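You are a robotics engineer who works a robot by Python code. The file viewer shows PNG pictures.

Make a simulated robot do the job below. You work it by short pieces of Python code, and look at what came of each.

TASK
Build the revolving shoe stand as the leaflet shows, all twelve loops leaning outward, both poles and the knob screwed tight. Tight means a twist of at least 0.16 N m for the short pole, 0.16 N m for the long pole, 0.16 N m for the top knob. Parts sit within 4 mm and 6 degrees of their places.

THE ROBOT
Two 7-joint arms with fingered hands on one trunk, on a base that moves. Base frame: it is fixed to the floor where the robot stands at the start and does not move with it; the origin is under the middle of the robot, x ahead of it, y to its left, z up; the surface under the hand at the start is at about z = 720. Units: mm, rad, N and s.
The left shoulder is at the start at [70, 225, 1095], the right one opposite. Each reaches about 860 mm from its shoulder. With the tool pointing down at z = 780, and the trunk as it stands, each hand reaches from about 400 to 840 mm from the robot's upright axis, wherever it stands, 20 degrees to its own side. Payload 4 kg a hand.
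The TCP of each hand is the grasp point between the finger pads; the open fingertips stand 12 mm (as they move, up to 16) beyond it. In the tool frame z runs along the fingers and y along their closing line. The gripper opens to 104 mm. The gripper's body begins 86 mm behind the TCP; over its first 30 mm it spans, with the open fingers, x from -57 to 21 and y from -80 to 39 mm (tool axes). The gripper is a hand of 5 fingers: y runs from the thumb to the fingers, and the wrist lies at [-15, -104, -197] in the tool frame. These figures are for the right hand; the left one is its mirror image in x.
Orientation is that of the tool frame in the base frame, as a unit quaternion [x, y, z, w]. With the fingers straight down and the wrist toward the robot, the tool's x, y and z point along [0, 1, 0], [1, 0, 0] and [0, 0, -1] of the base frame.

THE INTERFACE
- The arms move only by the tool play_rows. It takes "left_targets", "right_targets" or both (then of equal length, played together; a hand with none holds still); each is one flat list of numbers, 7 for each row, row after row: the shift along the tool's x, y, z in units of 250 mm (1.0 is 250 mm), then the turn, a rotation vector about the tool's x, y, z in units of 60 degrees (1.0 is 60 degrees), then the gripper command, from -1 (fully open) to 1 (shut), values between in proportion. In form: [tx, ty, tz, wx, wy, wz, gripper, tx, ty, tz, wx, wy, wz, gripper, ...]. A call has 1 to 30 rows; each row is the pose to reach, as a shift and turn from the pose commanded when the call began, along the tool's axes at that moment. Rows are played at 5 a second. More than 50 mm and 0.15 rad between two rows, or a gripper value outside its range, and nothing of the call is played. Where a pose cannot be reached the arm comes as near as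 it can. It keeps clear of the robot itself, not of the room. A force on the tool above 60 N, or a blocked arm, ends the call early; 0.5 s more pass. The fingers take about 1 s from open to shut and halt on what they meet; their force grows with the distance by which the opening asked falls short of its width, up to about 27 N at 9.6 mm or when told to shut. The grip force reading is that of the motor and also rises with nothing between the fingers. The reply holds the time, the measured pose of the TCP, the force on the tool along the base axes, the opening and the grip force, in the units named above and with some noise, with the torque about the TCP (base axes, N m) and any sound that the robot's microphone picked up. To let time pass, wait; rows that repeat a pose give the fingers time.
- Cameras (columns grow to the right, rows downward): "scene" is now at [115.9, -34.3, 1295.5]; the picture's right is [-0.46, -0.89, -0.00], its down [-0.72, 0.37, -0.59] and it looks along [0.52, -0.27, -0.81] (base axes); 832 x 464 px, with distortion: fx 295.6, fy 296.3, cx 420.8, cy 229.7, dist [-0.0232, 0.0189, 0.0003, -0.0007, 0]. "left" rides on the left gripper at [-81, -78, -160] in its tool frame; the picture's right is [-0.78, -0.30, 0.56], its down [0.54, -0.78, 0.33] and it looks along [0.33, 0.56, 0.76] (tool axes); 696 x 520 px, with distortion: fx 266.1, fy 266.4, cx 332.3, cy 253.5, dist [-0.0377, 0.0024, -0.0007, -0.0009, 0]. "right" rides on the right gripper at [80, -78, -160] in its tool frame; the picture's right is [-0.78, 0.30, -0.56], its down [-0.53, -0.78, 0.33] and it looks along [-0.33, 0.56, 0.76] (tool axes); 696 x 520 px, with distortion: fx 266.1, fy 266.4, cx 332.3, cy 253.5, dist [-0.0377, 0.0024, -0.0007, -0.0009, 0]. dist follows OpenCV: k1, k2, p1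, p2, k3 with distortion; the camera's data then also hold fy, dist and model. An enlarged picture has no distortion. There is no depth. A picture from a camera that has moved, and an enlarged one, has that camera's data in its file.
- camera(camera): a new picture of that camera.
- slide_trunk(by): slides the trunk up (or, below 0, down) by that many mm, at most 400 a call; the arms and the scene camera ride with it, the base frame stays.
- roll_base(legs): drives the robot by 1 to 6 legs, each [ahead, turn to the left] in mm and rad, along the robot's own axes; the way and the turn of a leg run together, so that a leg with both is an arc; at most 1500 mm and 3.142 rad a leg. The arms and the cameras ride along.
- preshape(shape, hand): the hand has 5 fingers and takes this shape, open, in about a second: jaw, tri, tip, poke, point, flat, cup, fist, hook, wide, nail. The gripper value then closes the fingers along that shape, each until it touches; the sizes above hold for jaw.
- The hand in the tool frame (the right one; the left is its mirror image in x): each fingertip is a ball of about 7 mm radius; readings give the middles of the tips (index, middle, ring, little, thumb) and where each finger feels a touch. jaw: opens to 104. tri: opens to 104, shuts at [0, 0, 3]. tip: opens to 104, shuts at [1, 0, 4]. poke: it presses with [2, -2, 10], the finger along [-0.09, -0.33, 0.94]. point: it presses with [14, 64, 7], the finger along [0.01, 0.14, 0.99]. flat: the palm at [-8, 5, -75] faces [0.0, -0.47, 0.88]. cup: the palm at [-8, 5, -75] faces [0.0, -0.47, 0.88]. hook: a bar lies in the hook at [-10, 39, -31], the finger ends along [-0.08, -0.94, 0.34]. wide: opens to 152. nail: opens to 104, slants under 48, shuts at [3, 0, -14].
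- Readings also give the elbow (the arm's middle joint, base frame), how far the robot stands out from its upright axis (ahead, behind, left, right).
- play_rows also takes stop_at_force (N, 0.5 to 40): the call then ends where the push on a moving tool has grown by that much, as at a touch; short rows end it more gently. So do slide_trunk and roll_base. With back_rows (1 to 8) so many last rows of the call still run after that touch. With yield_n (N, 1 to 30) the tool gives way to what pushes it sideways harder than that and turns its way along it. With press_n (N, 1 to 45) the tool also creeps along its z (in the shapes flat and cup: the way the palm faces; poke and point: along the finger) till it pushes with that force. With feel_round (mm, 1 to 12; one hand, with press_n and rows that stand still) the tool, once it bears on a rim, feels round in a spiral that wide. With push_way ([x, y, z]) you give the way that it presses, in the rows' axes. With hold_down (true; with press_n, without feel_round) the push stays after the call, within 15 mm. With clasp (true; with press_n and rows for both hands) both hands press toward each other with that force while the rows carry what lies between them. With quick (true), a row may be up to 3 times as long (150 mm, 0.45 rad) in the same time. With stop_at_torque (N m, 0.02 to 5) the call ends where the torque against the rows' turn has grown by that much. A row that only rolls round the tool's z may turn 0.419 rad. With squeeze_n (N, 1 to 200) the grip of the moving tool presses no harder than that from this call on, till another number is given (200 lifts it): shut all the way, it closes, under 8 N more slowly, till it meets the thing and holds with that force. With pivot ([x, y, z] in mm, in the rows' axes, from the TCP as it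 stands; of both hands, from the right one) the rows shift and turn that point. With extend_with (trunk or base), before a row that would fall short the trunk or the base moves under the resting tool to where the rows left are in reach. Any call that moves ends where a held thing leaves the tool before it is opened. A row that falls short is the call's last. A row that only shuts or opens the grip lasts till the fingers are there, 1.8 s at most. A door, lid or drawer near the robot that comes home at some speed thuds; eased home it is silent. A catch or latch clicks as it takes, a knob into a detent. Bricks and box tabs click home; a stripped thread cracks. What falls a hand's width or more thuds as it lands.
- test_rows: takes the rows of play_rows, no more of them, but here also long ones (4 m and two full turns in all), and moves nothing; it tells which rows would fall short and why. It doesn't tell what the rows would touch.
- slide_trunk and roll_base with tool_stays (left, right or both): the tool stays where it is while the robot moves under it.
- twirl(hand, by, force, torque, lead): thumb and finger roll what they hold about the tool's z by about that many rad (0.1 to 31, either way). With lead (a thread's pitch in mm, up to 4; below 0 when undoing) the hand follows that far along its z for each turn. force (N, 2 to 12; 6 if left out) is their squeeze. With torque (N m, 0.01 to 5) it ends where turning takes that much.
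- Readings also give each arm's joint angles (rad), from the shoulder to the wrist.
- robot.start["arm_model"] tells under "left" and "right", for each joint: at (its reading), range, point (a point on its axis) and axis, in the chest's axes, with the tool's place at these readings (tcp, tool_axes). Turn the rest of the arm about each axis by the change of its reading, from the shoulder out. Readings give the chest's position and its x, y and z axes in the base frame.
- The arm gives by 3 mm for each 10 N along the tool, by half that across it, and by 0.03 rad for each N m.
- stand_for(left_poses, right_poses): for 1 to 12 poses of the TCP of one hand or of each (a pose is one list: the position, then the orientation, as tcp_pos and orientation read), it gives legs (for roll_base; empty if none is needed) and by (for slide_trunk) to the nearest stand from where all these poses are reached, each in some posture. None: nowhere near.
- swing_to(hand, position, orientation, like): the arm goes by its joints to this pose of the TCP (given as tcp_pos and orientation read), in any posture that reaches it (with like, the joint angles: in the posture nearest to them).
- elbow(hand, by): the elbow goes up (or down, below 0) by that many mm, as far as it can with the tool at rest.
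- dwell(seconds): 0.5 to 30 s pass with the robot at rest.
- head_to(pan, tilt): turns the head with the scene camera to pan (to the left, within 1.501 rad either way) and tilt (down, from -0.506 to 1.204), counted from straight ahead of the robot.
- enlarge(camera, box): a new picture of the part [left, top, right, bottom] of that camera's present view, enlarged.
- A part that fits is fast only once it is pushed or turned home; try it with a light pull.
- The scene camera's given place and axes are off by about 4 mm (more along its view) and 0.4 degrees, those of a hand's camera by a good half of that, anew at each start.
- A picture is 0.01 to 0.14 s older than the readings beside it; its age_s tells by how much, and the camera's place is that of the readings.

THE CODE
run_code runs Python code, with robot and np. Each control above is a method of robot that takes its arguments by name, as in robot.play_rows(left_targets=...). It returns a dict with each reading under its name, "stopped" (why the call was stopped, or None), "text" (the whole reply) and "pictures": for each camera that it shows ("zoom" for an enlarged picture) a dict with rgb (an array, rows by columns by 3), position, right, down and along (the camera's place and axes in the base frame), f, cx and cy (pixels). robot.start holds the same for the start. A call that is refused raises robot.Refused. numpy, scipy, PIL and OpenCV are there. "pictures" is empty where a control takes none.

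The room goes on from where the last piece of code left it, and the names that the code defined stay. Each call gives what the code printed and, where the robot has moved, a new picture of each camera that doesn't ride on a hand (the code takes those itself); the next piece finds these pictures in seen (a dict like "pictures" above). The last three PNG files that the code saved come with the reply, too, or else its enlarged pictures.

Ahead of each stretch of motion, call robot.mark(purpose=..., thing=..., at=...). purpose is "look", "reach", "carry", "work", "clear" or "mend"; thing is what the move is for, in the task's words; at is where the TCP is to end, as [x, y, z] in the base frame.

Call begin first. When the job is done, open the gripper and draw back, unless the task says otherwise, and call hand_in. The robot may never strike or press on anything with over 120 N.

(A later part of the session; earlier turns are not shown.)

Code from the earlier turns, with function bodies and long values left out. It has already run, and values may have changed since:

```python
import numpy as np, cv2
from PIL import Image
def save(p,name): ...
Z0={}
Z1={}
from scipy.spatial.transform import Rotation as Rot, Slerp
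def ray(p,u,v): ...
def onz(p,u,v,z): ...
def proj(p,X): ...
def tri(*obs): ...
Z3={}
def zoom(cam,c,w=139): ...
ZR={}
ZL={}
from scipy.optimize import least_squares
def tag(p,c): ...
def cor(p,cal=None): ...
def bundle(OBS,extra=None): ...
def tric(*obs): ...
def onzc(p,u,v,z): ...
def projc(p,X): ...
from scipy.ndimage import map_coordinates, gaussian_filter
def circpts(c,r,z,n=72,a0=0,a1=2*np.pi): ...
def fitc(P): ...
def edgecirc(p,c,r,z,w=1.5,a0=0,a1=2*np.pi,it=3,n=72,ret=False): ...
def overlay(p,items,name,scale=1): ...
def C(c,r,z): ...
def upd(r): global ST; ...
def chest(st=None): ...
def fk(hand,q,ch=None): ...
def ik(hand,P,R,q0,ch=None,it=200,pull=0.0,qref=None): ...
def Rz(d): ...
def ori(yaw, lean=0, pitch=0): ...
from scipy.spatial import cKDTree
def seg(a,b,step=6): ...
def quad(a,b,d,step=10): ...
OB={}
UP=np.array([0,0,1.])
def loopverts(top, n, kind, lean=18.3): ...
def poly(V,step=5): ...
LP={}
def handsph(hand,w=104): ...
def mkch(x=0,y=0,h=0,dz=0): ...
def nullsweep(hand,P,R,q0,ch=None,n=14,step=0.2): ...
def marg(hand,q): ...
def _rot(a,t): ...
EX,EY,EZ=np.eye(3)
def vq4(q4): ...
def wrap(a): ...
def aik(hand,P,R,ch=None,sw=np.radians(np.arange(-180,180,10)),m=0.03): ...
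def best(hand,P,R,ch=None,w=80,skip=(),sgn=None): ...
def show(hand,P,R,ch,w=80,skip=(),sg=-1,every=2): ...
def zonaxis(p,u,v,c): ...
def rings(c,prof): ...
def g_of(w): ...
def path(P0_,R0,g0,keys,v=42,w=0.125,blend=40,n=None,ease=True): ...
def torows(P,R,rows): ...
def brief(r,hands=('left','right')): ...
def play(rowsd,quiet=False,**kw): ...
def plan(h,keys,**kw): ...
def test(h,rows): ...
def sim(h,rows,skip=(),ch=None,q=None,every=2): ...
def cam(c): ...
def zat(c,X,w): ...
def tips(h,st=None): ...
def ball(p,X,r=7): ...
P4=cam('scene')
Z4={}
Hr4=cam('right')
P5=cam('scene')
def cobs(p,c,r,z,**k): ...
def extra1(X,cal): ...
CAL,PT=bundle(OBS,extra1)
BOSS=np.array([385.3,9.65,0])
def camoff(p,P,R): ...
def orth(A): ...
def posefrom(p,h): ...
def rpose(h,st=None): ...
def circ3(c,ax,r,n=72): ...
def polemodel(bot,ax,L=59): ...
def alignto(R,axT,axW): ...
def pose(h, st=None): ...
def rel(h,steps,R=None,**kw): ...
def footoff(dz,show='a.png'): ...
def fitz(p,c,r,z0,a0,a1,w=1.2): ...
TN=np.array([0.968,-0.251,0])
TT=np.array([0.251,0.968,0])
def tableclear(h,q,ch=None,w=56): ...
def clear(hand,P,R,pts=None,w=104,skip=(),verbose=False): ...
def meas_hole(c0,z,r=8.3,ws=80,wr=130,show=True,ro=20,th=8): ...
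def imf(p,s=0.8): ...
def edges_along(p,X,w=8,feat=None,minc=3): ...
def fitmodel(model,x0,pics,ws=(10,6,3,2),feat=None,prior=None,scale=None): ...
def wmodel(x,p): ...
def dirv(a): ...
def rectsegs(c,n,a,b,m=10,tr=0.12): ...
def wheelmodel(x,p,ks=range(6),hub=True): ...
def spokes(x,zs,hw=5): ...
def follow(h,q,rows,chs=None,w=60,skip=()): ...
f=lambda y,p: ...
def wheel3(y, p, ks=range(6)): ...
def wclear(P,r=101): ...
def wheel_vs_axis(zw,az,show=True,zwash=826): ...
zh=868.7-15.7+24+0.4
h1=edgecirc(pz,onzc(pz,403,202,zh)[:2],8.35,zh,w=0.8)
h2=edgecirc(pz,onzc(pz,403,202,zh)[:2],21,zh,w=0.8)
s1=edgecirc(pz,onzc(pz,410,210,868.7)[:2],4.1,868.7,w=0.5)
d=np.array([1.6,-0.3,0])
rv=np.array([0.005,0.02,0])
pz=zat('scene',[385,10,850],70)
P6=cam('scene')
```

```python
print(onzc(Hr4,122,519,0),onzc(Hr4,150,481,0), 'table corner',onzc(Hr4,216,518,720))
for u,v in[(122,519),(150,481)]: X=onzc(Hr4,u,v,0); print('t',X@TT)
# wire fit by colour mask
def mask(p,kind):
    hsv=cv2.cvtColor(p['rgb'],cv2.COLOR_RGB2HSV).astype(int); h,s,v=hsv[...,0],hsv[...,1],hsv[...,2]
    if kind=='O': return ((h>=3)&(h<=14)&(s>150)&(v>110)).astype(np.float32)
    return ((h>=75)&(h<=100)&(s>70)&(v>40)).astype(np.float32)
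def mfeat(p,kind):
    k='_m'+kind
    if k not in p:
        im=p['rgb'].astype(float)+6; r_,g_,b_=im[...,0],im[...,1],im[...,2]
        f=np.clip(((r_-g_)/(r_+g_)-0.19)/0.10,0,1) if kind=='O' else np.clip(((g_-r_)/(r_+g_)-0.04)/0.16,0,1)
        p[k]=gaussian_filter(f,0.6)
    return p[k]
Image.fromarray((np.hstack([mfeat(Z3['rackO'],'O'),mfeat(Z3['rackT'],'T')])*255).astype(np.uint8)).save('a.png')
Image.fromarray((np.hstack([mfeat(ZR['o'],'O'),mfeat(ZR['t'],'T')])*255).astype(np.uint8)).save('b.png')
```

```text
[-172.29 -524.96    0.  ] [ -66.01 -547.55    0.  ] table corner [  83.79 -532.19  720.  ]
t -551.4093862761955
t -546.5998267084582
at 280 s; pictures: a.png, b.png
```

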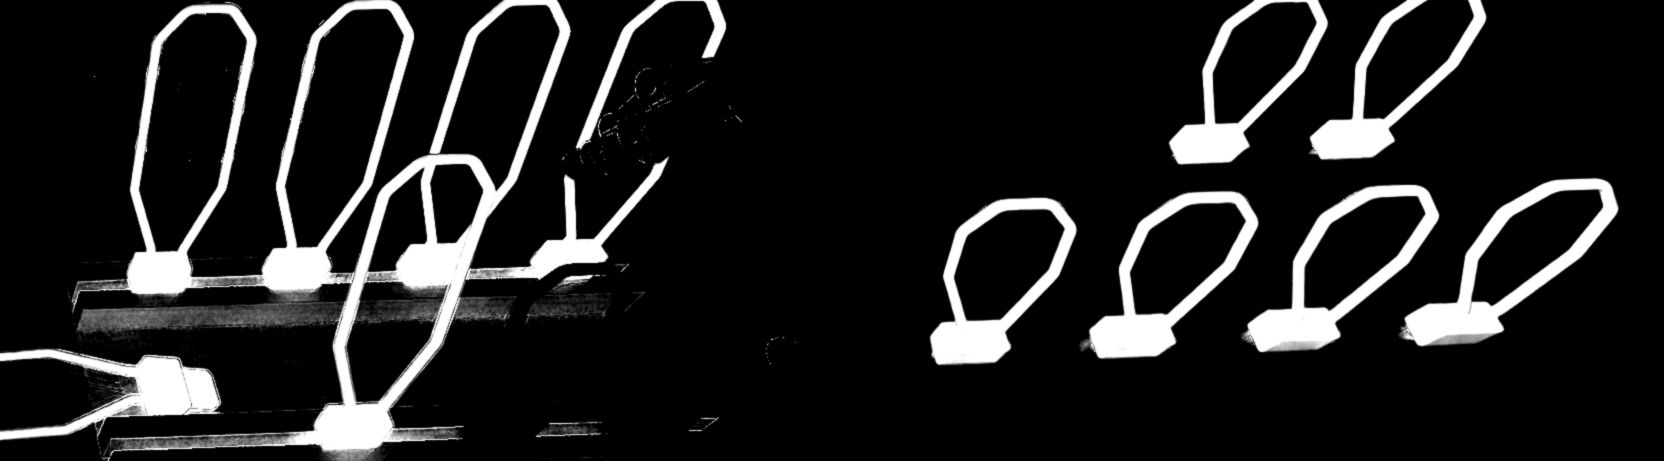

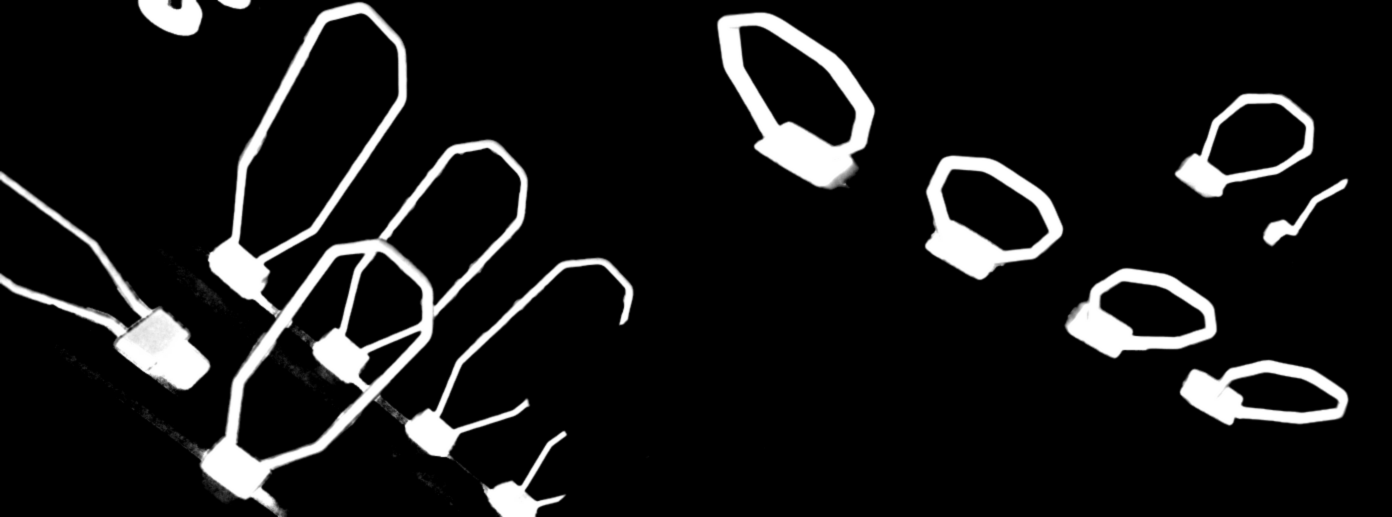

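```python
OB['wall']=quad(TN*-400+TT*-547+UP*700,TN*560+TT*-547+UP*700,TN*-400+TT*-547+UP*1600,20)
SH={'O':np.array([18.3,8.3,24,47,134.5,11,151]),'T':np.array([18.3,8.3,24,47,75.5,11,92])}
def lverts(sh):
    # loop frame: origin at the block's top centre, x = lean side, y = along the block, z up
    le,a0,a1,b1,b2,a3,b3=sh; d=np.array([np.sin(np.radians(le)),0,np.cos(np.radians(le))])
    pr=[(a0,0),(a1,b1),(a1,b2),(a3,b3)]
    return np.array([EY*a+d*b for a,b in pr]+[-EY*a+d*b for a,b in pr[::-1]])
def lR(y): return Rz(y[3])@Rot.from_euler('YX',[y[4],y[5]],degrees=True).as_matrix()
def wiresegs(T,R,sh,step=4):
    V=lverts(sh)@R.T+T; out=[]; ns=[9,18 if sh[6]>120 else 6,4,5,4,18 if sh[6]>120 else 6,9]
    for i in range(7):
        lo,hi=(0.2,0.88) if i==0 else (0.12,0.8) if i==6 else (0.2,0.8) if ns[i]<7 else (0.06,0.94)
        out.append(V[i]+np.linspace(lo,hi,ns[i])[:,None]*(V[i+1]-V[i]))
    return out
def ridge(p,X,kind,w):
    q=cor(p); uv=proj(q,X); t=uv[-1]-uv[0]; L=np.linalg.norm(t)
    if L<3: return np.zeros((0,6))
    t/=L; nr=np.array([-t[1],t[0]]); im=mfeat(p,kind); H,W=im.shape; out=[]
    for i in range(len(X)):
        pxmm=q['f']/((X[i]-q['position'])@q['along']); ww=(w+4.5)*pxmm*1.15; ts=np.arange(-ww,ww,0.4); s=uv[i]+ts[:,None]*nr
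        if s.min()<1 or s[:,0].max()>W-2 or s[:,1].max()>H-2: continue
        v=map_coordinates(im,[s[:,1],s[:,0]],order=1)>0.5; e=np.flatnonzero(np.diff(v.astype(int))); runs=[(a,b) for a,b in zip(e,e[1:]) if v[a+1]]
        runs=[((ts[a]+ts[b])/2+0.2,(ts[b]-ts[a])/pxmm) for a,b in runs]; runs=[r_ for r_ in runs if 3.2<r_[1]<7.8]
        if runs:
            c,wd=min(runs,key=lambda r_:abs(r_[0])); out.append((i,*(uv[i]+c*nr),*nr,wd))
    return np.array(out) if out else np.zeros((0,6))
def fitwire(geo,x0,pics,kind,ws=(6,3,2),prior=None,scale=None):
    x=np.array(x0,float)
    for w in ws:
        E=[(cor(p),k,ridge(p,X,kind,w)) for p in pics for k,X in enumerate(geo(x))]; E=[e for e in E if len(e[2])]
        def f(y):
            M=geo(y); r=[]
            for q,k,e in E:
                X=M[k][e[:,0].astype(int)]; uv=np.atleast_2d(proj(q,X)); r.append(((uv-e[:,1:3])*e[:,3:5]).sum(1)*((X-q['position'])@q['along'])/q['f'])
            n=sum(len(a) for a in r)
            if prior: r.append(np.array(prior(y)))
            f.n=n; return np.concatenate(r)
        s=least_squares(f,x,loss='soft_l1',f_scale=0.3,x_scale=scale if scale is not None else 1.0); x=s.x
    return x,np.median(np.abs(s.fun[:f.n])),f.n,np.median(np.concatenate([e[2][:,5] for e in E]))
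picsO=[Z3['rackO'],ZR['o'],Z0['rack1'],Z4['rack']]; picsT=[Z3['rackT'],ZR['t'],Z0['rack2'],Z4['rack']]
for k in('O1','O2','O5'):
    x,res,n,wd=fitwire(lambda y:wiresegs(np.r_[y[:2],786],Rz(y[2]),y[3:]),np.r_[LP[k][:2],-7.8,SH['O']],picsO,'O'); print(k,x,round(res,2),n,round(wd,1))
for k in('T1','T2','T3','T5'):
    x,res,n,wd=fitwire(lambda y:wiresegs(np.r_[y[:2],786],Rz(y[2]),y[3:]),np.r_[LP[k][:2],-7.8,SH['T']],picsT,'T',ws=(8,5,3,2)); print(k,x,round(res,2),n,round(wd,1))
```

```text
O1 [ 439.31 -269.65   -8.85   19.63    6.13   24.07   47.64  135.41   11.25  151.84] 0.09 258 4.8
O2 [ 426.58 -348.52   -9.2    19.72    6.     24.     47.92  135.42   11.14  152.21] 0.1 255 4.9
O5 [ 327.83 -332.8    -9.28   19.61    6.16   23.9    47.94  135.66   11.18  152.14] 0.12 217 5.6
T1 [ 240.48 -238.11   -9.21   16.86    6.09   23.99   46.98   77.6    11.14   94.28] 0.06 150 5.0
T2 [ 227.87 -316.97   -9.31   16.78    6.15   23.89   47.53   78.11   10.96   94.7 ] 0.08 159 5.1
T3 [ 214.6  -395.16   -9.23   16.99    5.56   23.81   49.     79.05   11.17   95.66] 0.1 156 5.4
T5 [ 313.68 -411.34   -9.23   16.96    5.79   23.9    48.19   78.44   10.88   94.96] 0.09 151 5.1
at 280 s; pictures: none, as the robot has not moved
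```

```python
SH['O']=np.array([19.65,6.1,24,47.8,135.5,11.2,152.0]); SH['T']=np.array([16.9,6.0,24,47.6,78.1,11.1,94.7])
picsL=[Z3['lying'],Z0['lying'],Z4['lying'],Z1['lying'],ZR['ly'],ZL['ly']]
# lying loop: long axis ~ +Y, lean side down
dL=(PT['ly_d']+PT['ly_e'])/2-(PT['ly_a']+PT['ly_b'])/2; dL/=np.linalg.norm(dL); eL=PT['ly_a']-PT['ly_b']; eL-=dL*(eL@dL); eL/=np.linalg.norm(eL)
nL=np.cross(eL,dL); 
if nL[2]>0: eL=-eL; nL=-nL
le=np.radians(SH['O'][0]); RL0=np.stack([nL*np.cos(le)+dL*np.sin(le),eL,dL*np.cos(le)-nL*np.sin(le)],1); TL0=(PT['ly_a']+PT['ly_b'])/2-dL*47.8
geo=lambda y:wiresegs(y[:3],Rot.from_rotvec(y[3:]).as_matrix()@RL0,SH['O'])
x,res,n,wd=fitwire(geo,np.r_[TL0,0,0,0],picsL,'O',scale=[1,1,1,.01,.01,.01]); print(x,res,n,wd)
TLy=x[:3]; RLy=Rot.from_rotvec(x[3:]).as_matrix()@RL0; print(RLy.round(3).tolist(), lverts(SH['O'])@RLy.T+TLy)
def crop(p,X,w,s):
    uv=projc(p,X); l,t=int(uv[0]-w/2),int(uv[1]-w/2); q=dict(p); im=np.pad(p['rgb'],((200,200),(200,200),(0,0)))[t+200:t+200+w,l+200:l+200+w]
    q={k:v for k,v in p.items() if not k.startswith('_')}; q['rgb']=cv2.resize(im,None,fx=s,fy=s,interpolation=cv2.INTER_CUBIC); q['f']=p['f']*s; q['cx']=(p['cx']-l+0.5)*s-0.5; q['cy']=(p['cy']-t+0.5)*s-0.5
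    if 'fy' in p: q['fy']=p['fy']*s
    return q
cs=[crop(p,TLy+RLy@[0,0,-18],200,3) for p in(Z3['lying'],Z0['lying'],ZR['ly'])]
Image.fromarray(np.hstack([c['rgb'] for c in cs])).save('a.png')
```

```text
[ 384.1  -242.8   751.02   -0.     -0.02   -0.  ] 0.12061560930892676 384 4.729316691899282
[[0.046, -0.99, 0.13], [0.268, 0.138, 0.954], [-0.962, -0.009, 0.271]] [[ 378.06 -241.95  750.96]
 [ 366.94 -192.26  747.55]
 [ 379.07 -105.6   741.58]
 [ 394.03  -91.07  740.57]
 [ 416.21  -94.16  740.77]
 [ 426.61 -112.23  742.  ]
 [ 414.48 -198.88  747.98]
 [ 390.14 -243.64  751.07]]
at 280 s; pictures: a.png
```

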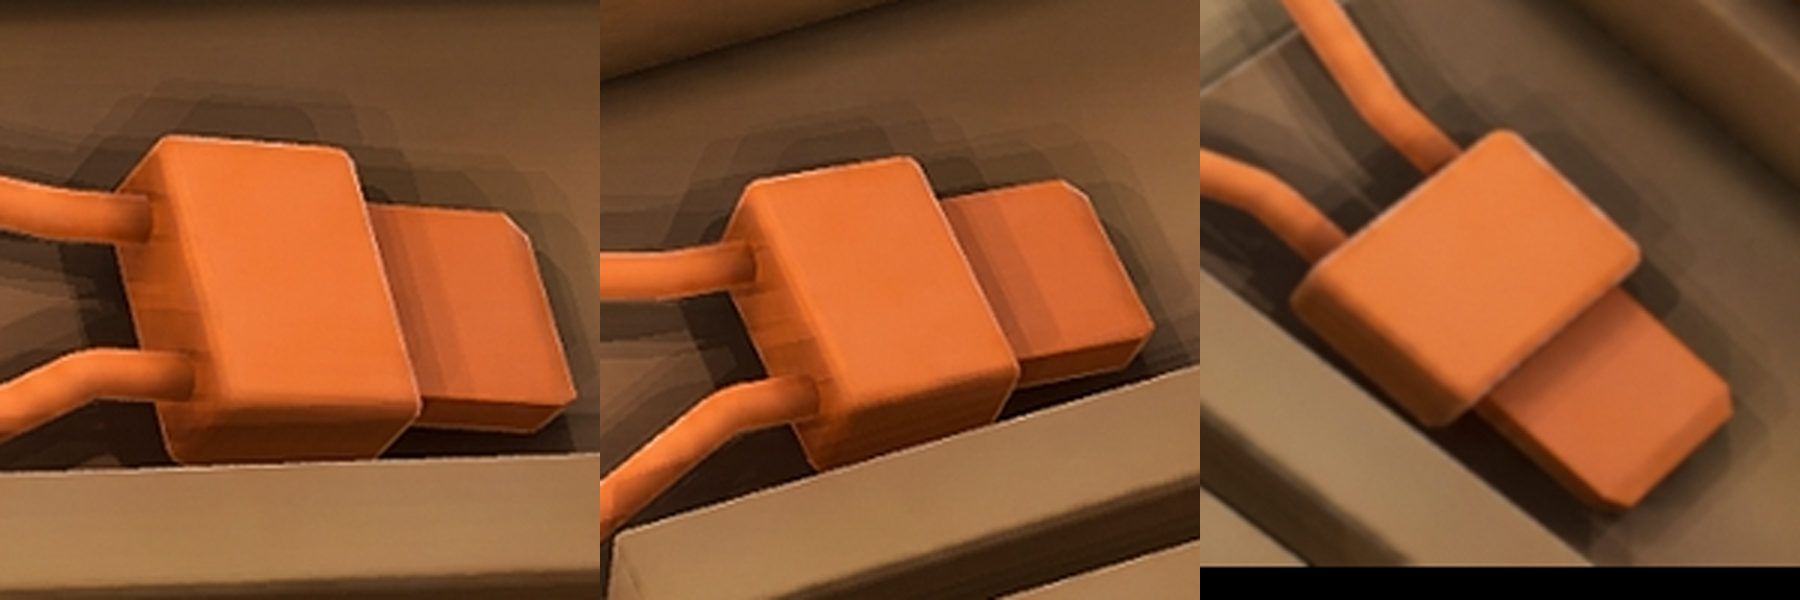

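```python
pts_={'A':[(168,140),(152,183),(305,127)],'B':[(350,150),(315,158),(445,250)],'C':[(420,402),(420,368),(270,400)],'D':[(213,398),(250,405),(115,268)],
'E':[(505,213),(462,181),(528,383)],'F':[(555,400),(535,337),(415,487)],'G':[(530,237),(489,201),(533,414)],'H':[(576,398),(555,327),(437,505)]}
for k,v in pts_.items():
    X,e=tric(*[(c,*uv) for c,uv in zip(cs,v)]); print(k,RLy.T@(X-TLy),e)
def box(x0,x1,y0,y1,z0,z1):
    V=lambda i,j,k:np.array([(x0,x1)[i],(y0,y1)[j],(z0,z1)[k]],float)
    return [np.array([V(0,0,k),V(1,0,k),V(1,1,k),V(0,1,k),V(0,0,k)]) for k in(0,1)]+[np.array([V(i,j,0),V(i,j,1)]) for i in(0,1) for j in(0,1)]
def blockmodel(x):
    # x: block-top x, z offset, pitch deg, half thickness, half width, height, tab length
    Rm=Rot.from_euler('y',x[2],degrees=True).as_matrix(); o=np.array([x[0],0,x[1]])
    return [B@Rm.T+o for B in box(-x[3],x[3],-x[4],x[4],-x[5],0)+box(-3,3,-11,11,-x[5]-x[6]+2.5,-x[5])+box(-1.5,1.5,-9.5,9.5,-x[5]-x[6],-x[5]-x[6])[:1]]
def ov3(cs,items,name):
    ims=[]
    for c in cs: overlay(c,items,'/tmp/_t.png'); ims.append(np.array(Image.open('/tmp/_t.png')))
    h=min(i.shape[0] for i in ims); Image.fromarray(np.hstack([i[:h] for i in ims])).save(name)
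ov3(cs,[B@RLy.T+TLy for B in blockmodel([0,-1,2.7,7.5,15,20,20])],'a.png')
```

```text
A [ -6.27 -14.2   -2.76] [0.28 0.14 0.17]
B [ -6.72 -14.74 -23.63] [0.18 0.3  0.4 ]
C [ -6.38  14.08 -23.87] [0.25 0.07 0.2 ]
D [-4.14 14.08 -2.48] [0.56 0.64 0.16]
E [ -4.01 -10.66 -42.24] [0.12 0.2  0.24]
F [ -2.38   9.61 -42.72] [0.37 0.45 0.71]
G [ -2.39  -8.78 -45.6 ] [0.24 0.39 0.17]
H [ -1.78   8.81 -46.02] [0.25 0.06 0.31]
at 280 s; pictures: _t.png, a.png
```

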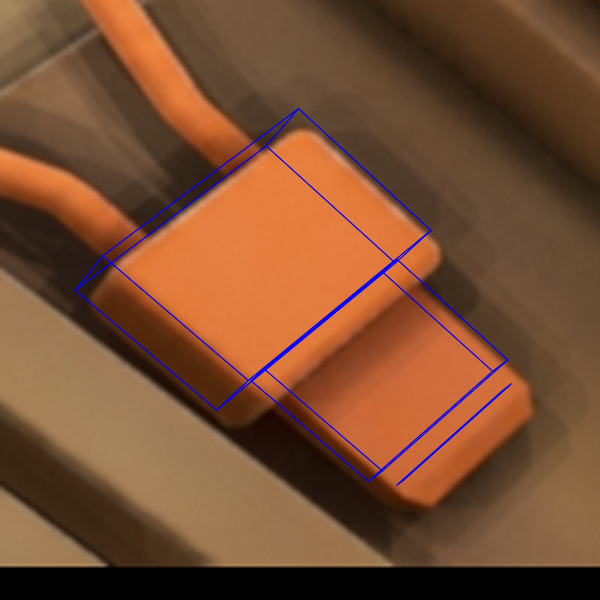

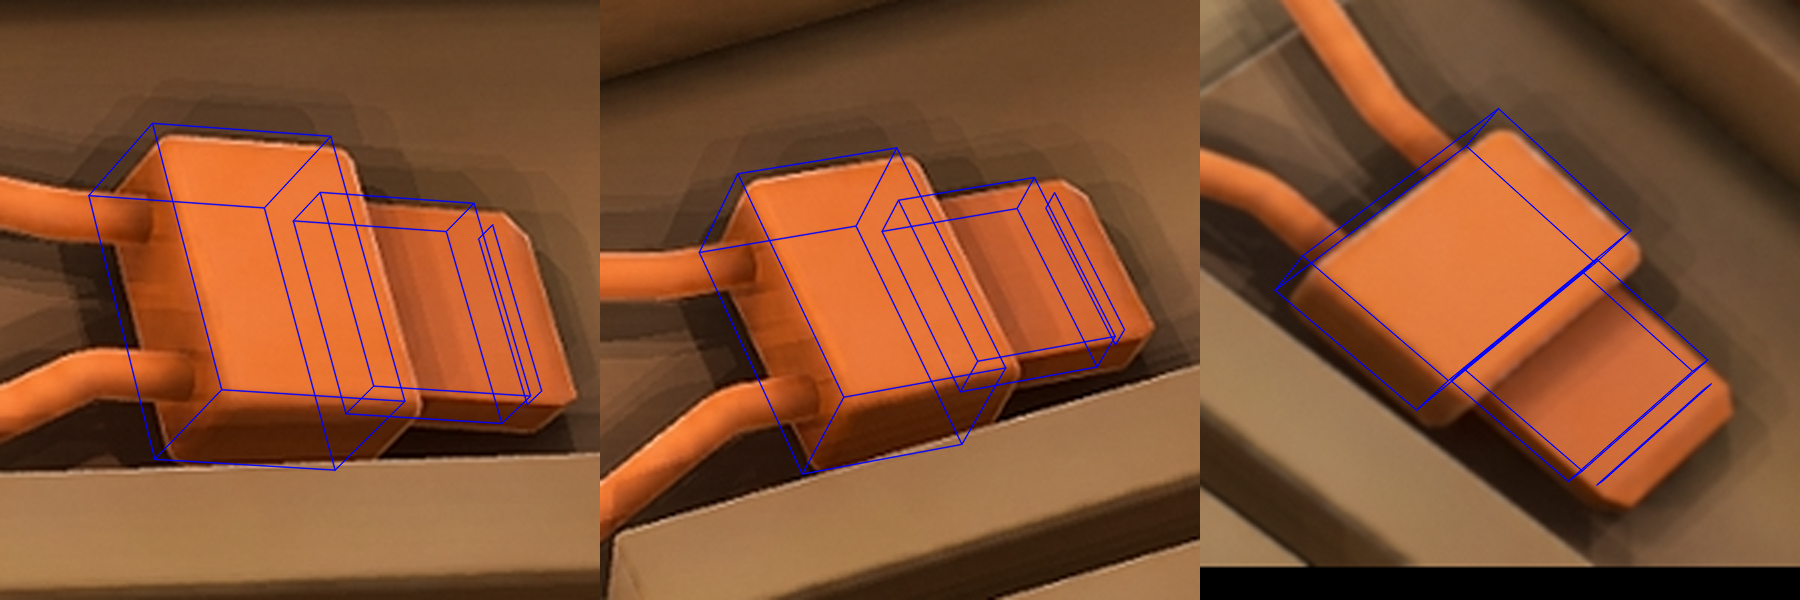

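```python
SH['O'][0]=16.9
WO=np.array([-1.75,0,2.9])   # wire origin in the true loop frame (block top centre)
def lw(T,R,kind): return wiresegs(T+R@WO,R,SH[kind])
def lv(T,R,kind): return (lverts(SH[kind])+WO)@R.T+T
BM=box(-7,7,-14.5,14.5,-22,0)+box(-3,3,-11,11,-41,-22)+box(-1.6,1.6,-9.5,9.5,-43.5,-43.5)[:1]
def ldraw(T,R,kind): return [lv(T,R,kind)]+[B@R.T+T for B in BM]
def fitloop(T0,R0,pics,kind,ws=(6,3,2),prior=None):
    x,res,n,wd=fitwire(lambda y:lw(y[:3],Rot.from_rotvec(y[3:]).as_matrix()@R0,kind),np.r_[T0,0,0,0],pics,kind,ws=ws,scale=[1,1,1,.01,.01,.01],prior=None if prior is None else lambda y:prior(y[:3],Rot.from_rotvec(y[3:]).as_matrix()@R0))
    return x[:3],Rot.from_rotvec(x[3:]).as_matrix()@R0,res,n
def ang(R): e=Rot.from_matrix(R).as_euler('ZYX',degrees=True); return e
TLy2,RLy2,res,n=fitloop(TLy+RLy@[1.6,0,-3],RLy@Rot.from_euler('y',2.75,degrees=True).as_matrix(),picsL,'O'); print(TLy2,res,n)
ov3(cs,ldraw(TLy2,RLy2,'O'),'a.png')
LT={}
for k in LP:
    R0=Rz(-9.2)@Rot.from_euler('y',2.75 if k[0]=='O' else 0,degrees=True).as_matrix()
    T,R_,res,n=fitloop(LP[k]+[-2,1,-3],R0,picsO if k[0]=='O' else picsT,k[0],ws=(9,6,3,2)); LT[k]=(T,R_); V=lv(T,R_,k[0]); OB[k]=poly(V)
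    print(k,T,ang(R_),round(res,2),n,'top',V[3:5].mean(0))
c2=[crop(ZR['o'],LT['O1'][0]-[0,0,10],110,5),crop(Z3['rackO'],LT['O1'][0]-[0,0,10],110,5),crop(ZR['t'],LT['T5'][0]-[0,0,10],110,5)]
ov3(c2,ldraw(*LT['O1'],'O')+ldraw(*LT['T5'],'T'),'b.png')
```

```text
[ 383.79 -245.21  748.66] 0.1213256932662718 384
O1 [ 440.89 -269.91  782.91] [-9.17  2.69 -0.12] 0.09 258 top [ 489.66 -277.48  929.09]
O2 [ 428.19 -348.8   783.13] [-9.15  2.83  0.01] 0.1 255 top [ 477.27 -356.73  929.19]
O3 [ 415.56 -427.61  783.5 ] [-9.04  2.87  0.13] 0.1 229 top [ 464.71 -435.79  929.52]
O4 [ 402.65 -505.98  784.41] [-8.94  2.87  0.16] 0.08 171 top [ 451.8  -514.13  930.43]
O5 [ 329.45 -333.08  783.06] [-8.84  2.77  0.17] 0.11 221 top [ 378.35 -341.12  929.17]
T5 [ 315.68 -411.92  783.3 ] [-8.84 -0.09 -0.05] 0.09 151 top [ 341.03 -415.78  876.85]
T6 [ 302.54 -489.7   784.66] [-8.66  0.27  0.19] 0.07 112 top [ 328.42 -493.96  878.04]
T1 [ 242.08 -238.35  782.69] [-9.22 -0.03  0.02] 0.07 150 top [ 267.48 -242.5   876.21]
T2 [ 229.56 -317.34  782.93] [-9.13 -0.08  0.  ] 0.09 159 top [ 254.87 -321.41  876.48]
T3 [ 216.82 -396.15  783.79] [-8.82 -0.08 -0.27] 0.1 157 top [ 242.24 -399.65  877.33]
T4 [ 204.5  -475.64  783.27] [-8.89 -0.12 -0.36] 0.14 160 top [ 229.86 -479.01  876.84]
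at 280 s; pictures: a.png, _t.png, b.png
```

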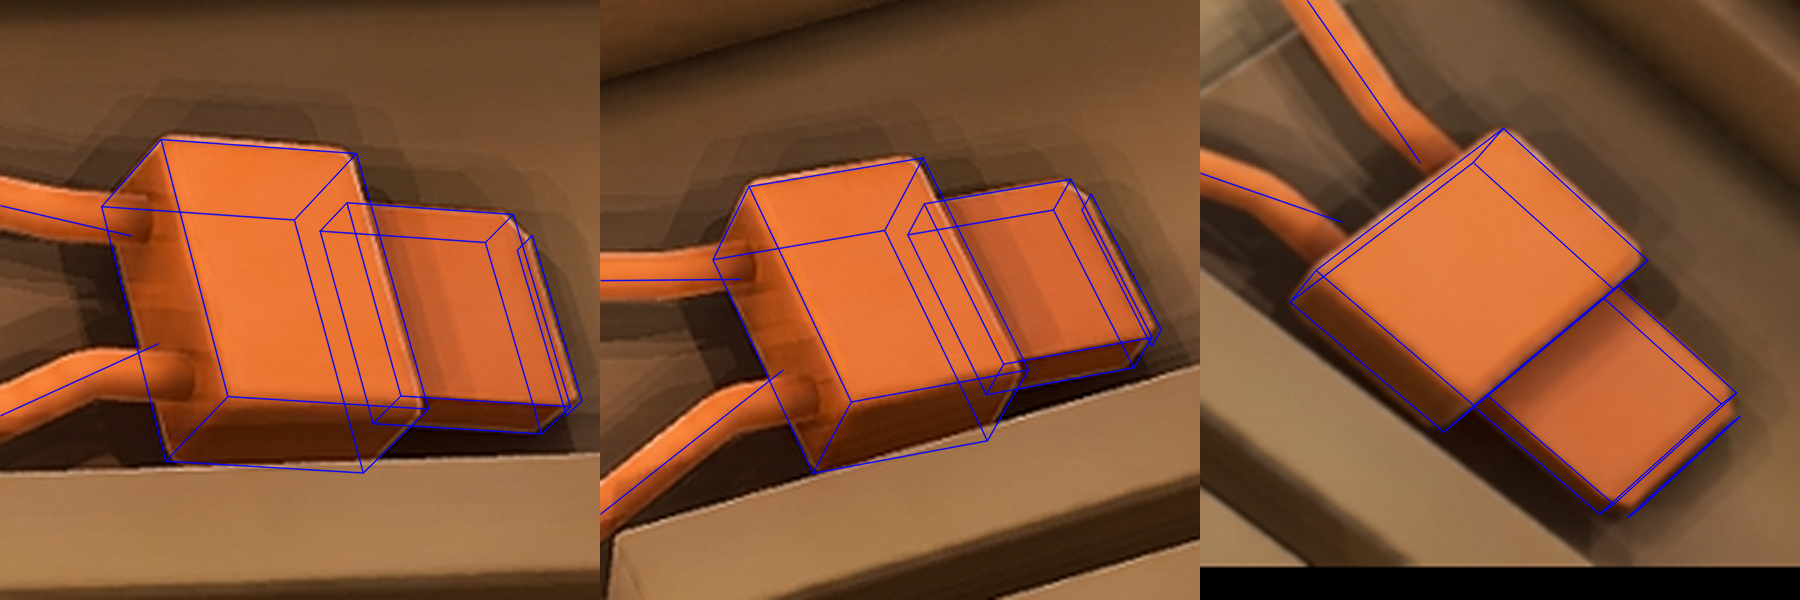

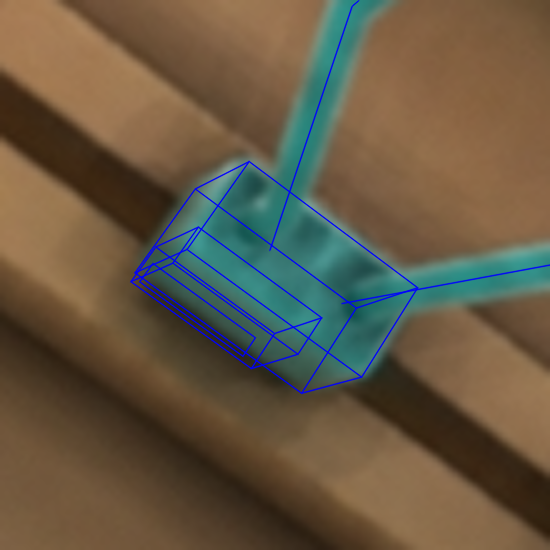

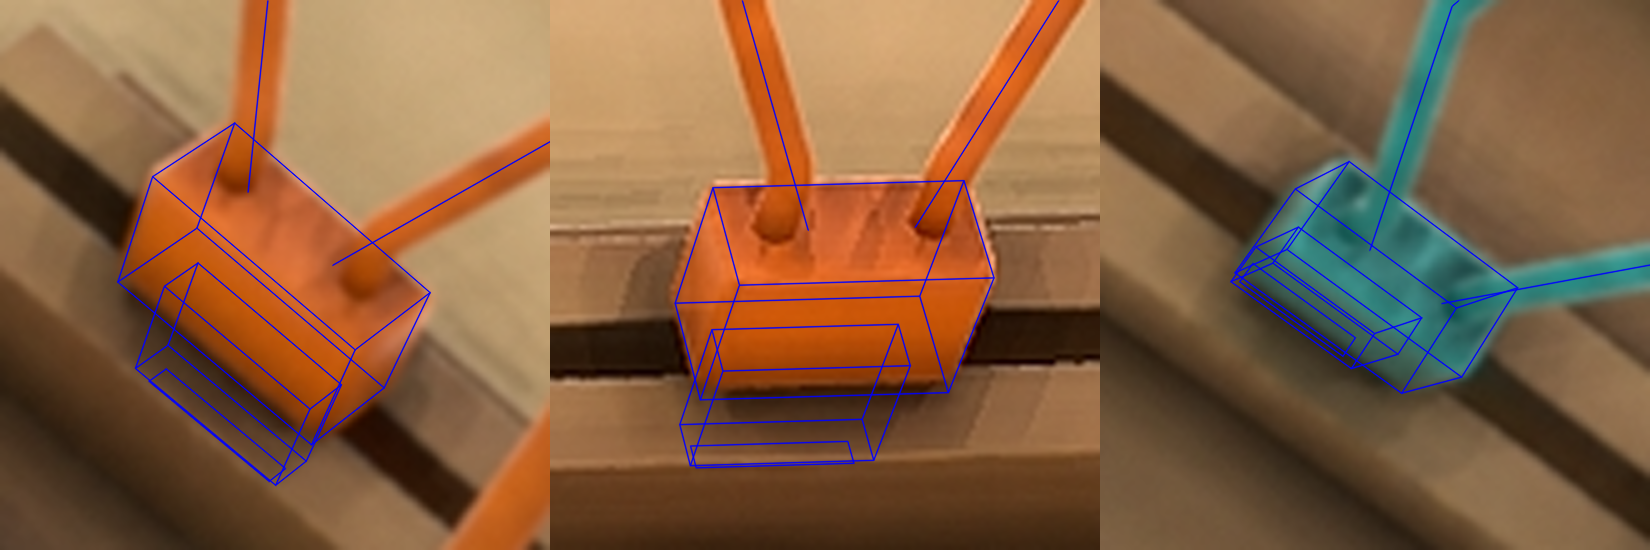

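```python
WO=np.array([-2.2,0,2.9])
for k in LT: T,R_=LT[k]; LT[k]=(T+R_@[0.45,0,0],R_)
TLy2=TLy2+RLy2@[0.45,0,0]
DL=np.array([np.sin(np.radians(16.9)),0,np.cos(np.radians(16.9))])
def gpt(b): return WO+DL*b
RG=np.array([[1,0,0],[0,-1,0],[0,0,-1.]])   # tool axes in the loop frame (columns)
def grasp(T,R,b,off=(0,0,3.0)):
    Rt=R@RG; return T+R@gpt(b)-Rt@np.array(off),Rt
def summ(P,R,ch,skip=(),w=66):
    L=[(q,p,t) for q,p,t in aik('right',P,R,ch) if q[5]<0 and q[1]<1.57]
    return [(round(t),clear('right',P,R,p,w,skip)[0][:2],round(marg('right',q),2)) for q,p,t in L[::2]], (L[len(L)//2][0] if L else None)
for dz in(195,345):
    ch=mkch(h=0.9,dz=dz); print('dz',dz)
    for k in(('O1','O4','O5') if dz<200 else('O1','O4','T1','T4','T6')):
        P,R=grasp(*LT[k],122 if k[0]=='O' else 64); print(k,P.round(),*summ(P,R,ch,(k,)))
    for A in(0,60,90):
        P,R=grasp(BOSS+dirv(A)*90.3+UP*(875 if dz<200 else 1150),Rz(A),122 if dz<200 else 64); print('A',A,P.round(),*summ(P,R,ch))
```

```text
dz 195
O1 [ 480. -276.  904.] [(-160, (3, 'O2'), np.float64(0.09)), (60, (3, 'O2'), np.float64(0.13)), (80, (3, 'O2'), np.float64(0.2))] [ 1.5   0.63 -2.06  1.66  1.29 -1.67  2.85]
O4 [ 442. -513.  905.] [(-180, (0, 'O3'), np.float64(0.21)), (-160, (0, 'O3'), np.float64(0.35)), (-140, (0, 'O3'), np.float64(0.18)), (-120, (0, 'O3'), np.float64(0.07)), (-100, (0, 'O3'), np.float64(0.03)), (-80, (0, 'O3'), np.float64(0.08)), (-60, (0, 'O3'), np.float64(0.2)), (60, (0, 'O3'), np.float64(0.24)), (80, (0, 'O3'), np.float64(0.38)), (100, (0, 'O3'), np.float64(0.2)), (120, (0, 'O3'), np.float64(0.08)), (140, (0, 'O3'), np.float64(0.04)), (160, (0, 'O3'), np.float64(0.09))] [ 1.71 -0.12  2.37  1.66 -2.59 -0.28  1.11]
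O5 [ 369. -340.  904.] [(-160, (26, 'T5'), np.float64(0.11)), (90, (26, 'T5'), np.float64(0.06))] [ 1.25  1.02 -1.85  2.08  1.03 -1.82  2.9 ]
A 0 [509.  10. 998.] [(30, (104, 'leaflet'), np.float64(0.06)), (50, (104, 'leaflet'), np.float64(0.15)), (70, (104, 'leaflet'), np.float64(0.12))] [ 1.7  -0.15 -2.09  1.22  1.73 -1.75  2.87]
A 60 [447. 117. 998.] [(50, (62, 'leaflet'), np.float64(0.08)), (70, (62, 'leaflet'), np.float64(0.18)), (90, (62, 'leaflet'), np.float64(0.15))] [ 1.54 -0.18 -1.84  1.58  1.07 -1.75  2.33]
A 90 [385. 133. 998.] [(-180, (77, 'leaflet'), np.float64(0.03)), (50, (77, 'leaflet'), np.float64(0.11)), (70, (77, 'leaflet'), np.float64(0.23)), (90, (77, 'leaflet'), np.float64(0.28)), (110, (77, 'leaflet'), np.float64(0.1)), (170, (77, 'leaflet'), np.float64(0.05))] [ 1.56 -0.13 -1.86  1.88  0.9  -1.62  2.1 ]
dz 345
O1 [ 480. -276.  904.] [(-180, (3, 'O2'), np.float64(0.25)), (-160, (3, 'O2'), np.float64(0.17)), (50, (3, 'O2'), np.float64(0.14)), (70, (3, 'O2'), np.float64(0.21)), (90, (3, 'O2'), np.float64(0.32)), (110, (3, 'O2'), np.float64(0.22)), (130, (3, 'O2'), np.float64(0.14)), (150, (3, 'O2'), np.float64(0.13)), (170, (3, 'O2'), np.float64(0.19))] [ 0.94  0.53 -1.65  1.27  0.85 -1.65  2.68]
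O4 [ 442. -513.  905.] [(-180, (0, 'O3'), np.float64(0.53)), (-160, (0, 'O3'), np.float64(0.37)), (-140, (0, 'O3'), np.float64(0.24)), (-120, (0, 'O3'), np.float64(0.17)), (-100, (0, 'O3'), np.float64(0.16)), (-80, (0, 'O3'), np.float64(0.22)), (-60, (0, 'O3'), np.float64(0.23)), (50, (0, 'O3'), np.float64(0.38)), (70, (0, 'O3'), np.float64(0.63)), (90, (0, 'O3'), np.float64(0.56)), (110, (0, 'O3'), np.float64(0.47)), (130, (0, 'O3'), np.float64(0.43)), (150, (0, 'O3'), np.float64(0.45)), (170, (0, 'O3'), np.float64(0.53))] [ 1.32  0.84 -2.42  1.27  1.17 -1.04  2.56]
T1 [ 259. -241.  850.] [(-180, (2, 'T2'), np.float64(0.25)), (-160, (2, 'T2'), np.float64(0.3)), (-140, (2, 'T2'), np.float64(0.04)), (70, (2, 'T2'), np.float64(0.19)), (90, (2, 'T2'), np.float64(0.07)), (140, (2, 'T2'), np.float64(0.12)), (160, (2, 'T2'), np.float64(0.14))] [ 0.91  0.51 -2.21  1.74  0.85 -1.52 -2.84]
T4 [ 221. -478.  850.] [(-180, (0, 'T3'), np.float64(0.16)), (-90, (0, 'T3'), np.float64(0.11)), (50, (0, 'T3'), np.float64(0.1)), (70, (0, 'T3'), np.float64(0.37)), (90, (0, 'T3'), np.float64(0.59)), (110, (0, 'T3'), np.float64(0.6)), (130, (0, 'T3'), np.float64(0.62)), (150, (0, 'T3'), np.float64(0.48)), (170, (0, 'T3'), np.float64(0.26))] [-0.48  0.84 -0.34  1.73  0.06 -1.41  2.36]
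T6 [ 319. -493.  852.] [(-180, (0, 'T5'), np.float64(0.35)), (-160, (0, 'T5'), np.float64(0.18)), (-140, (0, 'T5'), np.float64(0.06)), (-90, (0, 'T5'), np.float64(0.1)), (-70, (0, 'T5'), np.float64(0.2)), (40, (0, 'T5'), np.float64(0.08)), (60, (0, 'T5'), np.float64(0.29)), (80, (0, 'T5'), np.float64(0.51)), (100, (0, 'T5'), np.float64(0.57)), (120, (0, 'T5'), np.float64(0.55)), (140, (0, 'T5'), np.float64(0.59)), (160, (0, 'T5'), np.float64(0.56))] [ 0.6   1.08 -1.62  1.53  0.58 -1.24  2.71]
A 0 [ 492.   10. 1217.] [(20, (247, 'leaflet'), np.float64(0.03)), (40, (247, 'leaflet'), np.float64(0.17)), (60, (247, 'leaflet'), np.float64(0.09))] [ 1.93 -0.16 -2.13  1.34  1.94 -1.73  2.88]
A 60 [ 439.  102. 1217.] [(30, (236, 'leaflet'), np.float64(0.04)), (50, (236, 'leaflet'), np.float64(0.17)), (70, (236, 'leaflet'), np.float64(0.26)), (90, (236, 'leaflet'), np.float64(0.03))] [ 1.91 -0.18 -1.92  1.7   1.41 -1.59  2.39]
A 90 [ 385.  116. 1217.] [(30, (239, 'leaflet'), np.float64(0.09)), (50, (239, 'leaflet'), np.float64(0.23)), (70, (239, 'leaflet'), np.float64(0.32)), (90, (239, 'leaflet'), np.float64(0.19))] [ 1.81 -0.08 -1.81  1.97  1.13 -1.56  2.12]
at 280 s; pictures: none, as the robot has not moved
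```

```python
AXS=np.array([385.9,9.65,0]); ZS=852.9   # stand axis, socket tops of the lower wheel
def wheelpts(az,zs=ZS):
    X=[seg(AXS+UP*738,AXS+UP*869)]
    for k in range(6):
        n=dirv(az+60*k); c=AXS+n*90.3
        for z in(zs-2,zs-23): X+=rectsegs(c+UP*z,n,13,5,5,0)
        X+=[seg(AXS+UP*(zs-20),c+UP*(zs-20)),seg(c+UP*(zs-20),AXS+dirv(az+60*k+60)*90.3+UP*(zs-20))]
    return np.vstack(X+[circpts(AXS,18,zs-4,12)])
OB['stud']=wheelpts(25.3)
NL=np.cross(EY,DL)  # outward normal of the loop's plane (loop frame)
RD=np.stack([DL,-EY,NL],1); print(np.linalg.det(RD))
bL=96; offD=np.array([0,-0.5,3.2])
Rg=RLy2@RD; Pg=TLy2+RLy2@gpt(bL)-Rg@offD; print(Pg,Rg.round(2).tolist())
P,R=pose('right')
rows1=path(P,R,g_of(60),[(P+[0,0,50],R,None,20),((390,-110,900),ori(15),g_of(68),35),(Pg+[0,-8,85],Rg,g_of(70),25),(Pg+[0,0,26],Rg,g_of(70))],v=36)
q=sim('right',rows1+path(*rows1[-1],[(Pg,None,None)]),every=2)
# carry
def loopclear(T,R,kind,skip=()):
    X=np.vstack([poly(lv(T,R,kind))]+[poly(B@R.T+T) for B in BM])
    return min((round(cKDTree(v).query(X)[0].min()-(14 if 'pole' in k else 5)),k) for k,v in OB.items() if k not in skip), round(X[:,2].min())
TinT=Rg.T@(TLy2-Pg); RinT=Rg.T@RLy2
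def toolfor(T,Rl,TinT,RinT): Rt=Rl@RinT.T; return T-Rt@TinT,Rt
Pi,Ri=toolfor(AXS+dirv(85.3)*90.3+UP*(ZS+43.5+8),Rz(85.3),TinT,RinT); print(Pi)
sl=Slerp([0,1],Rot.from_matrix([Rg,Ri]))
rows2=path(Pg,Rg,1,[(Pg+[0,0,38],Rg,1,12),(Pg+[0,-22,70],Rg,1,20),(Pg+[-5,-22,170],sl(0.08).as_matrix(),1,40),((395,-60,1010),sl(0.45).as_matrix(),1,60),(Pi+[0,-10,22],sl(0.97).as_matrix(),1,15),(Pi,Ri,1)],v=30)
for i,(p,r_,g) in enumerate(rows2):
    q,e,er,pts=ik('right',p,r_,q)
    print(i,p.round(),'e%.0f'%e,q,pts[3].round(),clear('right',p,r_,pts,50)[0],loopclear(p+r_@TinT,r_@RinT,'O'))
```

```text
1.0
[ 397.87 -147.79  747.68] [[0.14, 0.99, -0.0], [0.99, -0.14, -0.07], [-0.07, 0.01, -1.0]]
0 [390.  10. 863.] e0 [ 0.34  0.39 -0.82  1.9   0.79 -1.22 -0.39] [ 189. -334. 1000.] [(10, 'stud', 'thumb'), (80, 'T2', 'upper')]
2 [390.   1. 901.] e0 [ 0.35  0.41 -0.78  2.02  0.76 -1.31 -0.26] [ 193. -339. 1004.] [(31, 'stud', 'finger'), (82, 'T2', 'upper')]
4 [390. -27. 901.] e0 [ 0.24  0.45 -0.72  2.12  0.59 -1.31 -0.05] [ 162. -353.  998.] [(24, 'stud', 'finger'), (91, 'T3', 'upper')]
6 [390. -56. 901.] e0 [ 0.14  0.46 -0.66  2.2   0.41 -1.33  0.15] [ 131. -359.  993.] [(35, 'stud', 'thumb'), (105, 'T3', 'upper')]
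8 [390. -84. 900.] e0 [ 0.04  0.45 -0.6   2.26  0.23 -1.38  0.32] [ 104. -357.  988.] [(39, 'stud', 'thumb'), (120, 'T2', 'fore')]
10 [ 391. -113.  893.] e0 [-0.04  0.42 -0.55  2.28  0.04 -1.42  0.48] [  78. -348.  983.] [(44, 'stud', 'thumb'), (105, 'O1', 'finger')]
12 [ 395. -141.  854.] e0 [-0.13  0.36 -0.53  2.18 -0.18 -1.39  0.64] [  52. -331.  977.] [(45, 'stud', 'thumb'), (65, 'O1', 'finger')]
14 [ 398. -152.  804.] e0 [-0.17  0.31 -0.53  2.03 -0.32 -1.29  0.77] [  38. -315.  973.] [(40, 'stud', 'thumb'), (45, 'O1', 'finger')]
16 [ 398. -148.  774.] e0 [-0.17  0.3  -0.54  1.93 -0.35 -1.2   0.81] [  36. -310.  972.] [(32, 'stud', 'thumb'), (46, 'O1', 'finger')]
17 [ 398. -148.  748.] e0 [-0.17  0.29 -0.55  1.85 -0.37 -1.13  0.85] [  36. -307.  971.] [(27, 'stud', 'cam'), (48, 'O1', 'finger')]
[ 395.65  122.17 1000.08]
0 [ 398. -148.  757.] e0 [-0.17  0.29 -0.54  1.88 -0.37 -1.15  0.83] [  36. -309.  972.] (30, 'stud', 'body') ((44, 'O1'), 746)
1 [ 398. -148.  777.] e0 [-0.17  0.3  -0.54  1.94 -0.35 -1.21  0.81] [  36. -311.  972.] (32, 'stud', 'thumb') ((39, 'O1'), 765)
2 [ 398. -159.  802.] e0 [-0.17  0.33 -0.51  2.03 -0.3  -1.27  0.77] [  37. -321.  975.] (44, 'O1', 'finger') ((33, 'stud'), 791)
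3 [ 397. -169.  829.] e0 [-0.17  0.36 -0.48  2.12 -0.24 -1.33  0.74] [  38. -331.  979.] (41, 'O1', 'finger') ((18, 'O5'), 815)
4 [ 396. -170.  858.] e0 [-0.17  0.37 -0.45  2.21 -0.19 -1.4   0.71] [  41. -336.  980.] (50, 'O1', 'finger') ((9, 'O5'), 840)
5 [ 394. -169.  887.] e0 [-0.15  0.38 -0.42  2.29 -0.13 -1.47  0.7 ] [  46. -338.  980.] (60, 'O1', 'finger') ((4, 'O5'), 865)
6 [ 394. -163.  913.] e0 [-0.13  0.37 -0.39  2.35 -0.07 -1.53  0.69] [  53. -335.  979.] (71, 'O1', 'finger') ((11, 'O5'), 884)
7 [ 393. -148.  935.] e0 [-0.11  0.34 -0.37  2.4  -0.01 -1.57  0.7 ] [  60. -327.  975.] (84, 'O1', 'finger') ((28, 'O5'), 896)
8 [ 394. -126.  954.] e0 [-0.09  0.3  -0.36  2.43  0.05 -1.58  0.72] [  65. -314.  971.] (95, 'stud', 'thumb') ((53, 'O5'), 902)
9 [ 394. -104.  973.] e0 [-0.07  0.25 -0.35  2.46  0.1  -1.58  0.74] [  70. -300.  967.] (108, 'stud', 'thumb') ((81, 'O5'), 908)
10 [395. -81. 989.] e0 [-0.06  0.2  -0.35  2.47  0.14 -1.57  0.77] [  72. -284.  964.] (121, 'stud', 'finger') ((101, 'O1'), 912)
11 [ 395.  -56. 1002.] e0 [-0.07  0.16 -0.35  2.47  0.17 -1.52  0.8 ] [  69. -268.  962.] (129, 'stud', 'finger') ((89, 'stud'), 912)
12 [ 395.  -29. 1010.] e0 [-0.1   0.11 -0.37  2.45  0.19 -1.44  0.82] [  61. -253.  960.] (133, 'stud', 'thumb') ((65, 'stud'), 908)
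13 [ 395.   -1. 1014.] e0 [-0.13  0.07 -0.39  2.42  0.21 -1.33  0.84] [  48. -238.  960.] (125, 'stud', 'finger') ((46, 'stud'), 902)
14 [ 395.   28. 1016.] e0 [-0.17  0.02 -0.41  2.37  0.24 -1.2   0.85] [  34. -224.  961.] (120, 'stud', 'finger') ((49, 'stud'), 895)
15 [ 395.   57. 1018.] e0 [-0.21 -0.01 -0.44  2.32  0.27 -1.06  0.85] [  23. -211.  963.] (117, 'stud', 'finger') ((17, 'stud'), 889)
16 [ 396.   86. 1020.] e0 [-0.23 -0.05 -0.47  2.25  0.31 -0.92  0.85] [  14. -199.  965.] (112, 'leaflet', 'finger') ((32, 'stud'), 886)
17 [ 396.  110. 1019.] e0 [-0.25 -0.07 -0.5   2.17  0.36 -0.79  0.84] [  10. -192.  966.] (96, 'leaflet', 'finger') ((28, 'stud'), 882)
18 [ 396.  119. 1008.] e0 [-0.25 -0.06 -0.52  2.12  0.4  -0.7   0.82] [   8. -196.  966.] (87, 'leaflet', 'finger') ((13, 'stud'), 869)
19 [ 396.  122. 1000.] e0 [-0.25 -0.05 -0.53  2.09  0.43 -0.65  0.81] [   8. -199.  966.] (82, 'leaflet', 'finger') ((6, 'stud'), 861)
at 280 s; pictures: none, as the robot has not moved
```

```python
import inspect
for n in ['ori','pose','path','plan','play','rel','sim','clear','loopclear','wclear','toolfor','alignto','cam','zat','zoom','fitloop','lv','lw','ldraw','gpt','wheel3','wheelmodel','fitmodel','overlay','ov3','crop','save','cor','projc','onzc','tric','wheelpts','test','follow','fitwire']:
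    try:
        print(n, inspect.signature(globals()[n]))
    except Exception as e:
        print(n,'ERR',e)
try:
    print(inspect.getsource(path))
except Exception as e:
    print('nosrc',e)
print(OB.keys())
print(LT.keys())
print(DL,RD,WO,Pg,Pi)
p=cam('scene'); save(p['rgb'],'scene.png') if 'rgb' in p else None
```

```text
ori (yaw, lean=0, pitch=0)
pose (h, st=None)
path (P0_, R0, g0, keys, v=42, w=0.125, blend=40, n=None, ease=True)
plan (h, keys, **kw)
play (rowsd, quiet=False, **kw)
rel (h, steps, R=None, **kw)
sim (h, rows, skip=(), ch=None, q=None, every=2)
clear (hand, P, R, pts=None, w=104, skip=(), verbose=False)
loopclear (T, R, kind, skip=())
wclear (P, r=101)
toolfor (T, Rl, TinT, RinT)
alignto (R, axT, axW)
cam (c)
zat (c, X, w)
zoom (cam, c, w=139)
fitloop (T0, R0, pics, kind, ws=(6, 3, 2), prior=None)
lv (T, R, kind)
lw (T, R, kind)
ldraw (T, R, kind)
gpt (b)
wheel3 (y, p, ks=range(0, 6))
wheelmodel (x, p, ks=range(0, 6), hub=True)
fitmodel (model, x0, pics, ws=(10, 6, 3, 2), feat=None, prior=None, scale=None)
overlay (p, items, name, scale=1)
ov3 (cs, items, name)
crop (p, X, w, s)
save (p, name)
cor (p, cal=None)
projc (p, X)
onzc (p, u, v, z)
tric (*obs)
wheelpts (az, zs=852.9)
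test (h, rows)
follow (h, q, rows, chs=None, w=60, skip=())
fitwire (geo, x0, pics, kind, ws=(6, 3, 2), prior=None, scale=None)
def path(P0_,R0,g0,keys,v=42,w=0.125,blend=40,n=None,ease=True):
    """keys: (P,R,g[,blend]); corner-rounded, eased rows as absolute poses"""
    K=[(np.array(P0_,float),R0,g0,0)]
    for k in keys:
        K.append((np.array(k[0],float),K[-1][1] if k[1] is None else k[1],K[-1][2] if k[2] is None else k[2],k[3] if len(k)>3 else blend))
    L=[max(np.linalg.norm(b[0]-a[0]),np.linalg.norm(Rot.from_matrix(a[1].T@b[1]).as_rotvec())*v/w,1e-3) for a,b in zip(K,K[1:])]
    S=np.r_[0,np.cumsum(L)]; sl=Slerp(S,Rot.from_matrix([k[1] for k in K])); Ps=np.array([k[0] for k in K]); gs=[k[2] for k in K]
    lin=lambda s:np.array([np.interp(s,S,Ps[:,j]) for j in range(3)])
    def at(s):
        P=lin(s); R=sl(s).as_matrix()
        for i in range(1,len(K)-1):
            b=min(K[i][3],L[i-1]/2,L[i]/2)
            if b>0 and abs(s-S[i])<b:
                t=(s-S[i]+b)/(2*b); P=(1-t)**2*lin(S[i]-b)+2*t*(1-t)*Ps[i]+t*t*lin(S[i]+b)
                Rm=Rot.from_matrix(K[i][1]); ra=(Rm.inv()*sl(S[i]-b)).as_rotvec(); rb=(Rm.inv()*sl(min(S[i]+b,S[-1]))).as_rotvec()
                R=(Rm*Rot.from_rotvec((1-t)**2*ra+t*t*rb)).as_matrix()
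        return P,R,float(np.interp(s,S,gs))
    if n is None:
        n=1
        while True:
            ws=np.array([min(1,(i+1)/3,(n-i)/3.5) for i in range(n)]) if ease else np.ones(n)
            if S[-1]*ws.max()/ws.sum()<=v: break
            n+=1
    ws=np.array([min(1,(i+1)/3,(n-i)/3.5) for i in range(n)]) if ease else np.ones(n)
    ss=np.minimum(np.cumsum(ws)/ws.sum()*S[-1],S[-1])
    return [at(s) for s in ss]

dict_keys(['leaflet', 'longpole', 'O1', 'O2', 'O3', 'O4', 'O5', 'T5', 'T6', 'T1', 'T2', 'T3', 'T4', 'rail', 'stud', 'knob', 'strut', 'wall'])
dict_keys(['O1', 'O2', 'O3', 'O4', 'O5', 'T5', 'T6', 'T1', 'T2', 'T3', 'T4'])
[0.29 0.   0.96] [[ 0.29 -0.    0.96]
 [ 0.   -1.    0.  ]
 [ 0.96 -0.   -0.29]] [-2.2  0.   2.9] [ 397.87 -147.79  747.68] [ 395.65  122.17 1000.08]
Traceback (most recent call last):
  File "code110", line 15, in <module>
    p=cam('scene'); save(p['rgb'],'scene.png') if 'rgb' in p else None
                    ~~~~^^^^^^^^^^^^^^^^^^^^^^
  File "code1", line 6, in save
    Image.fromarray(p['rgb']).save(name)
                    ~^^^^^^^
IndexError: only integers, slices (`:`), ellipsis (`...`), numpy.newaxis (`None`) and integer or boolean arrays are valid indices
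at 280 s; pictures: none, as the robot has not moved
```

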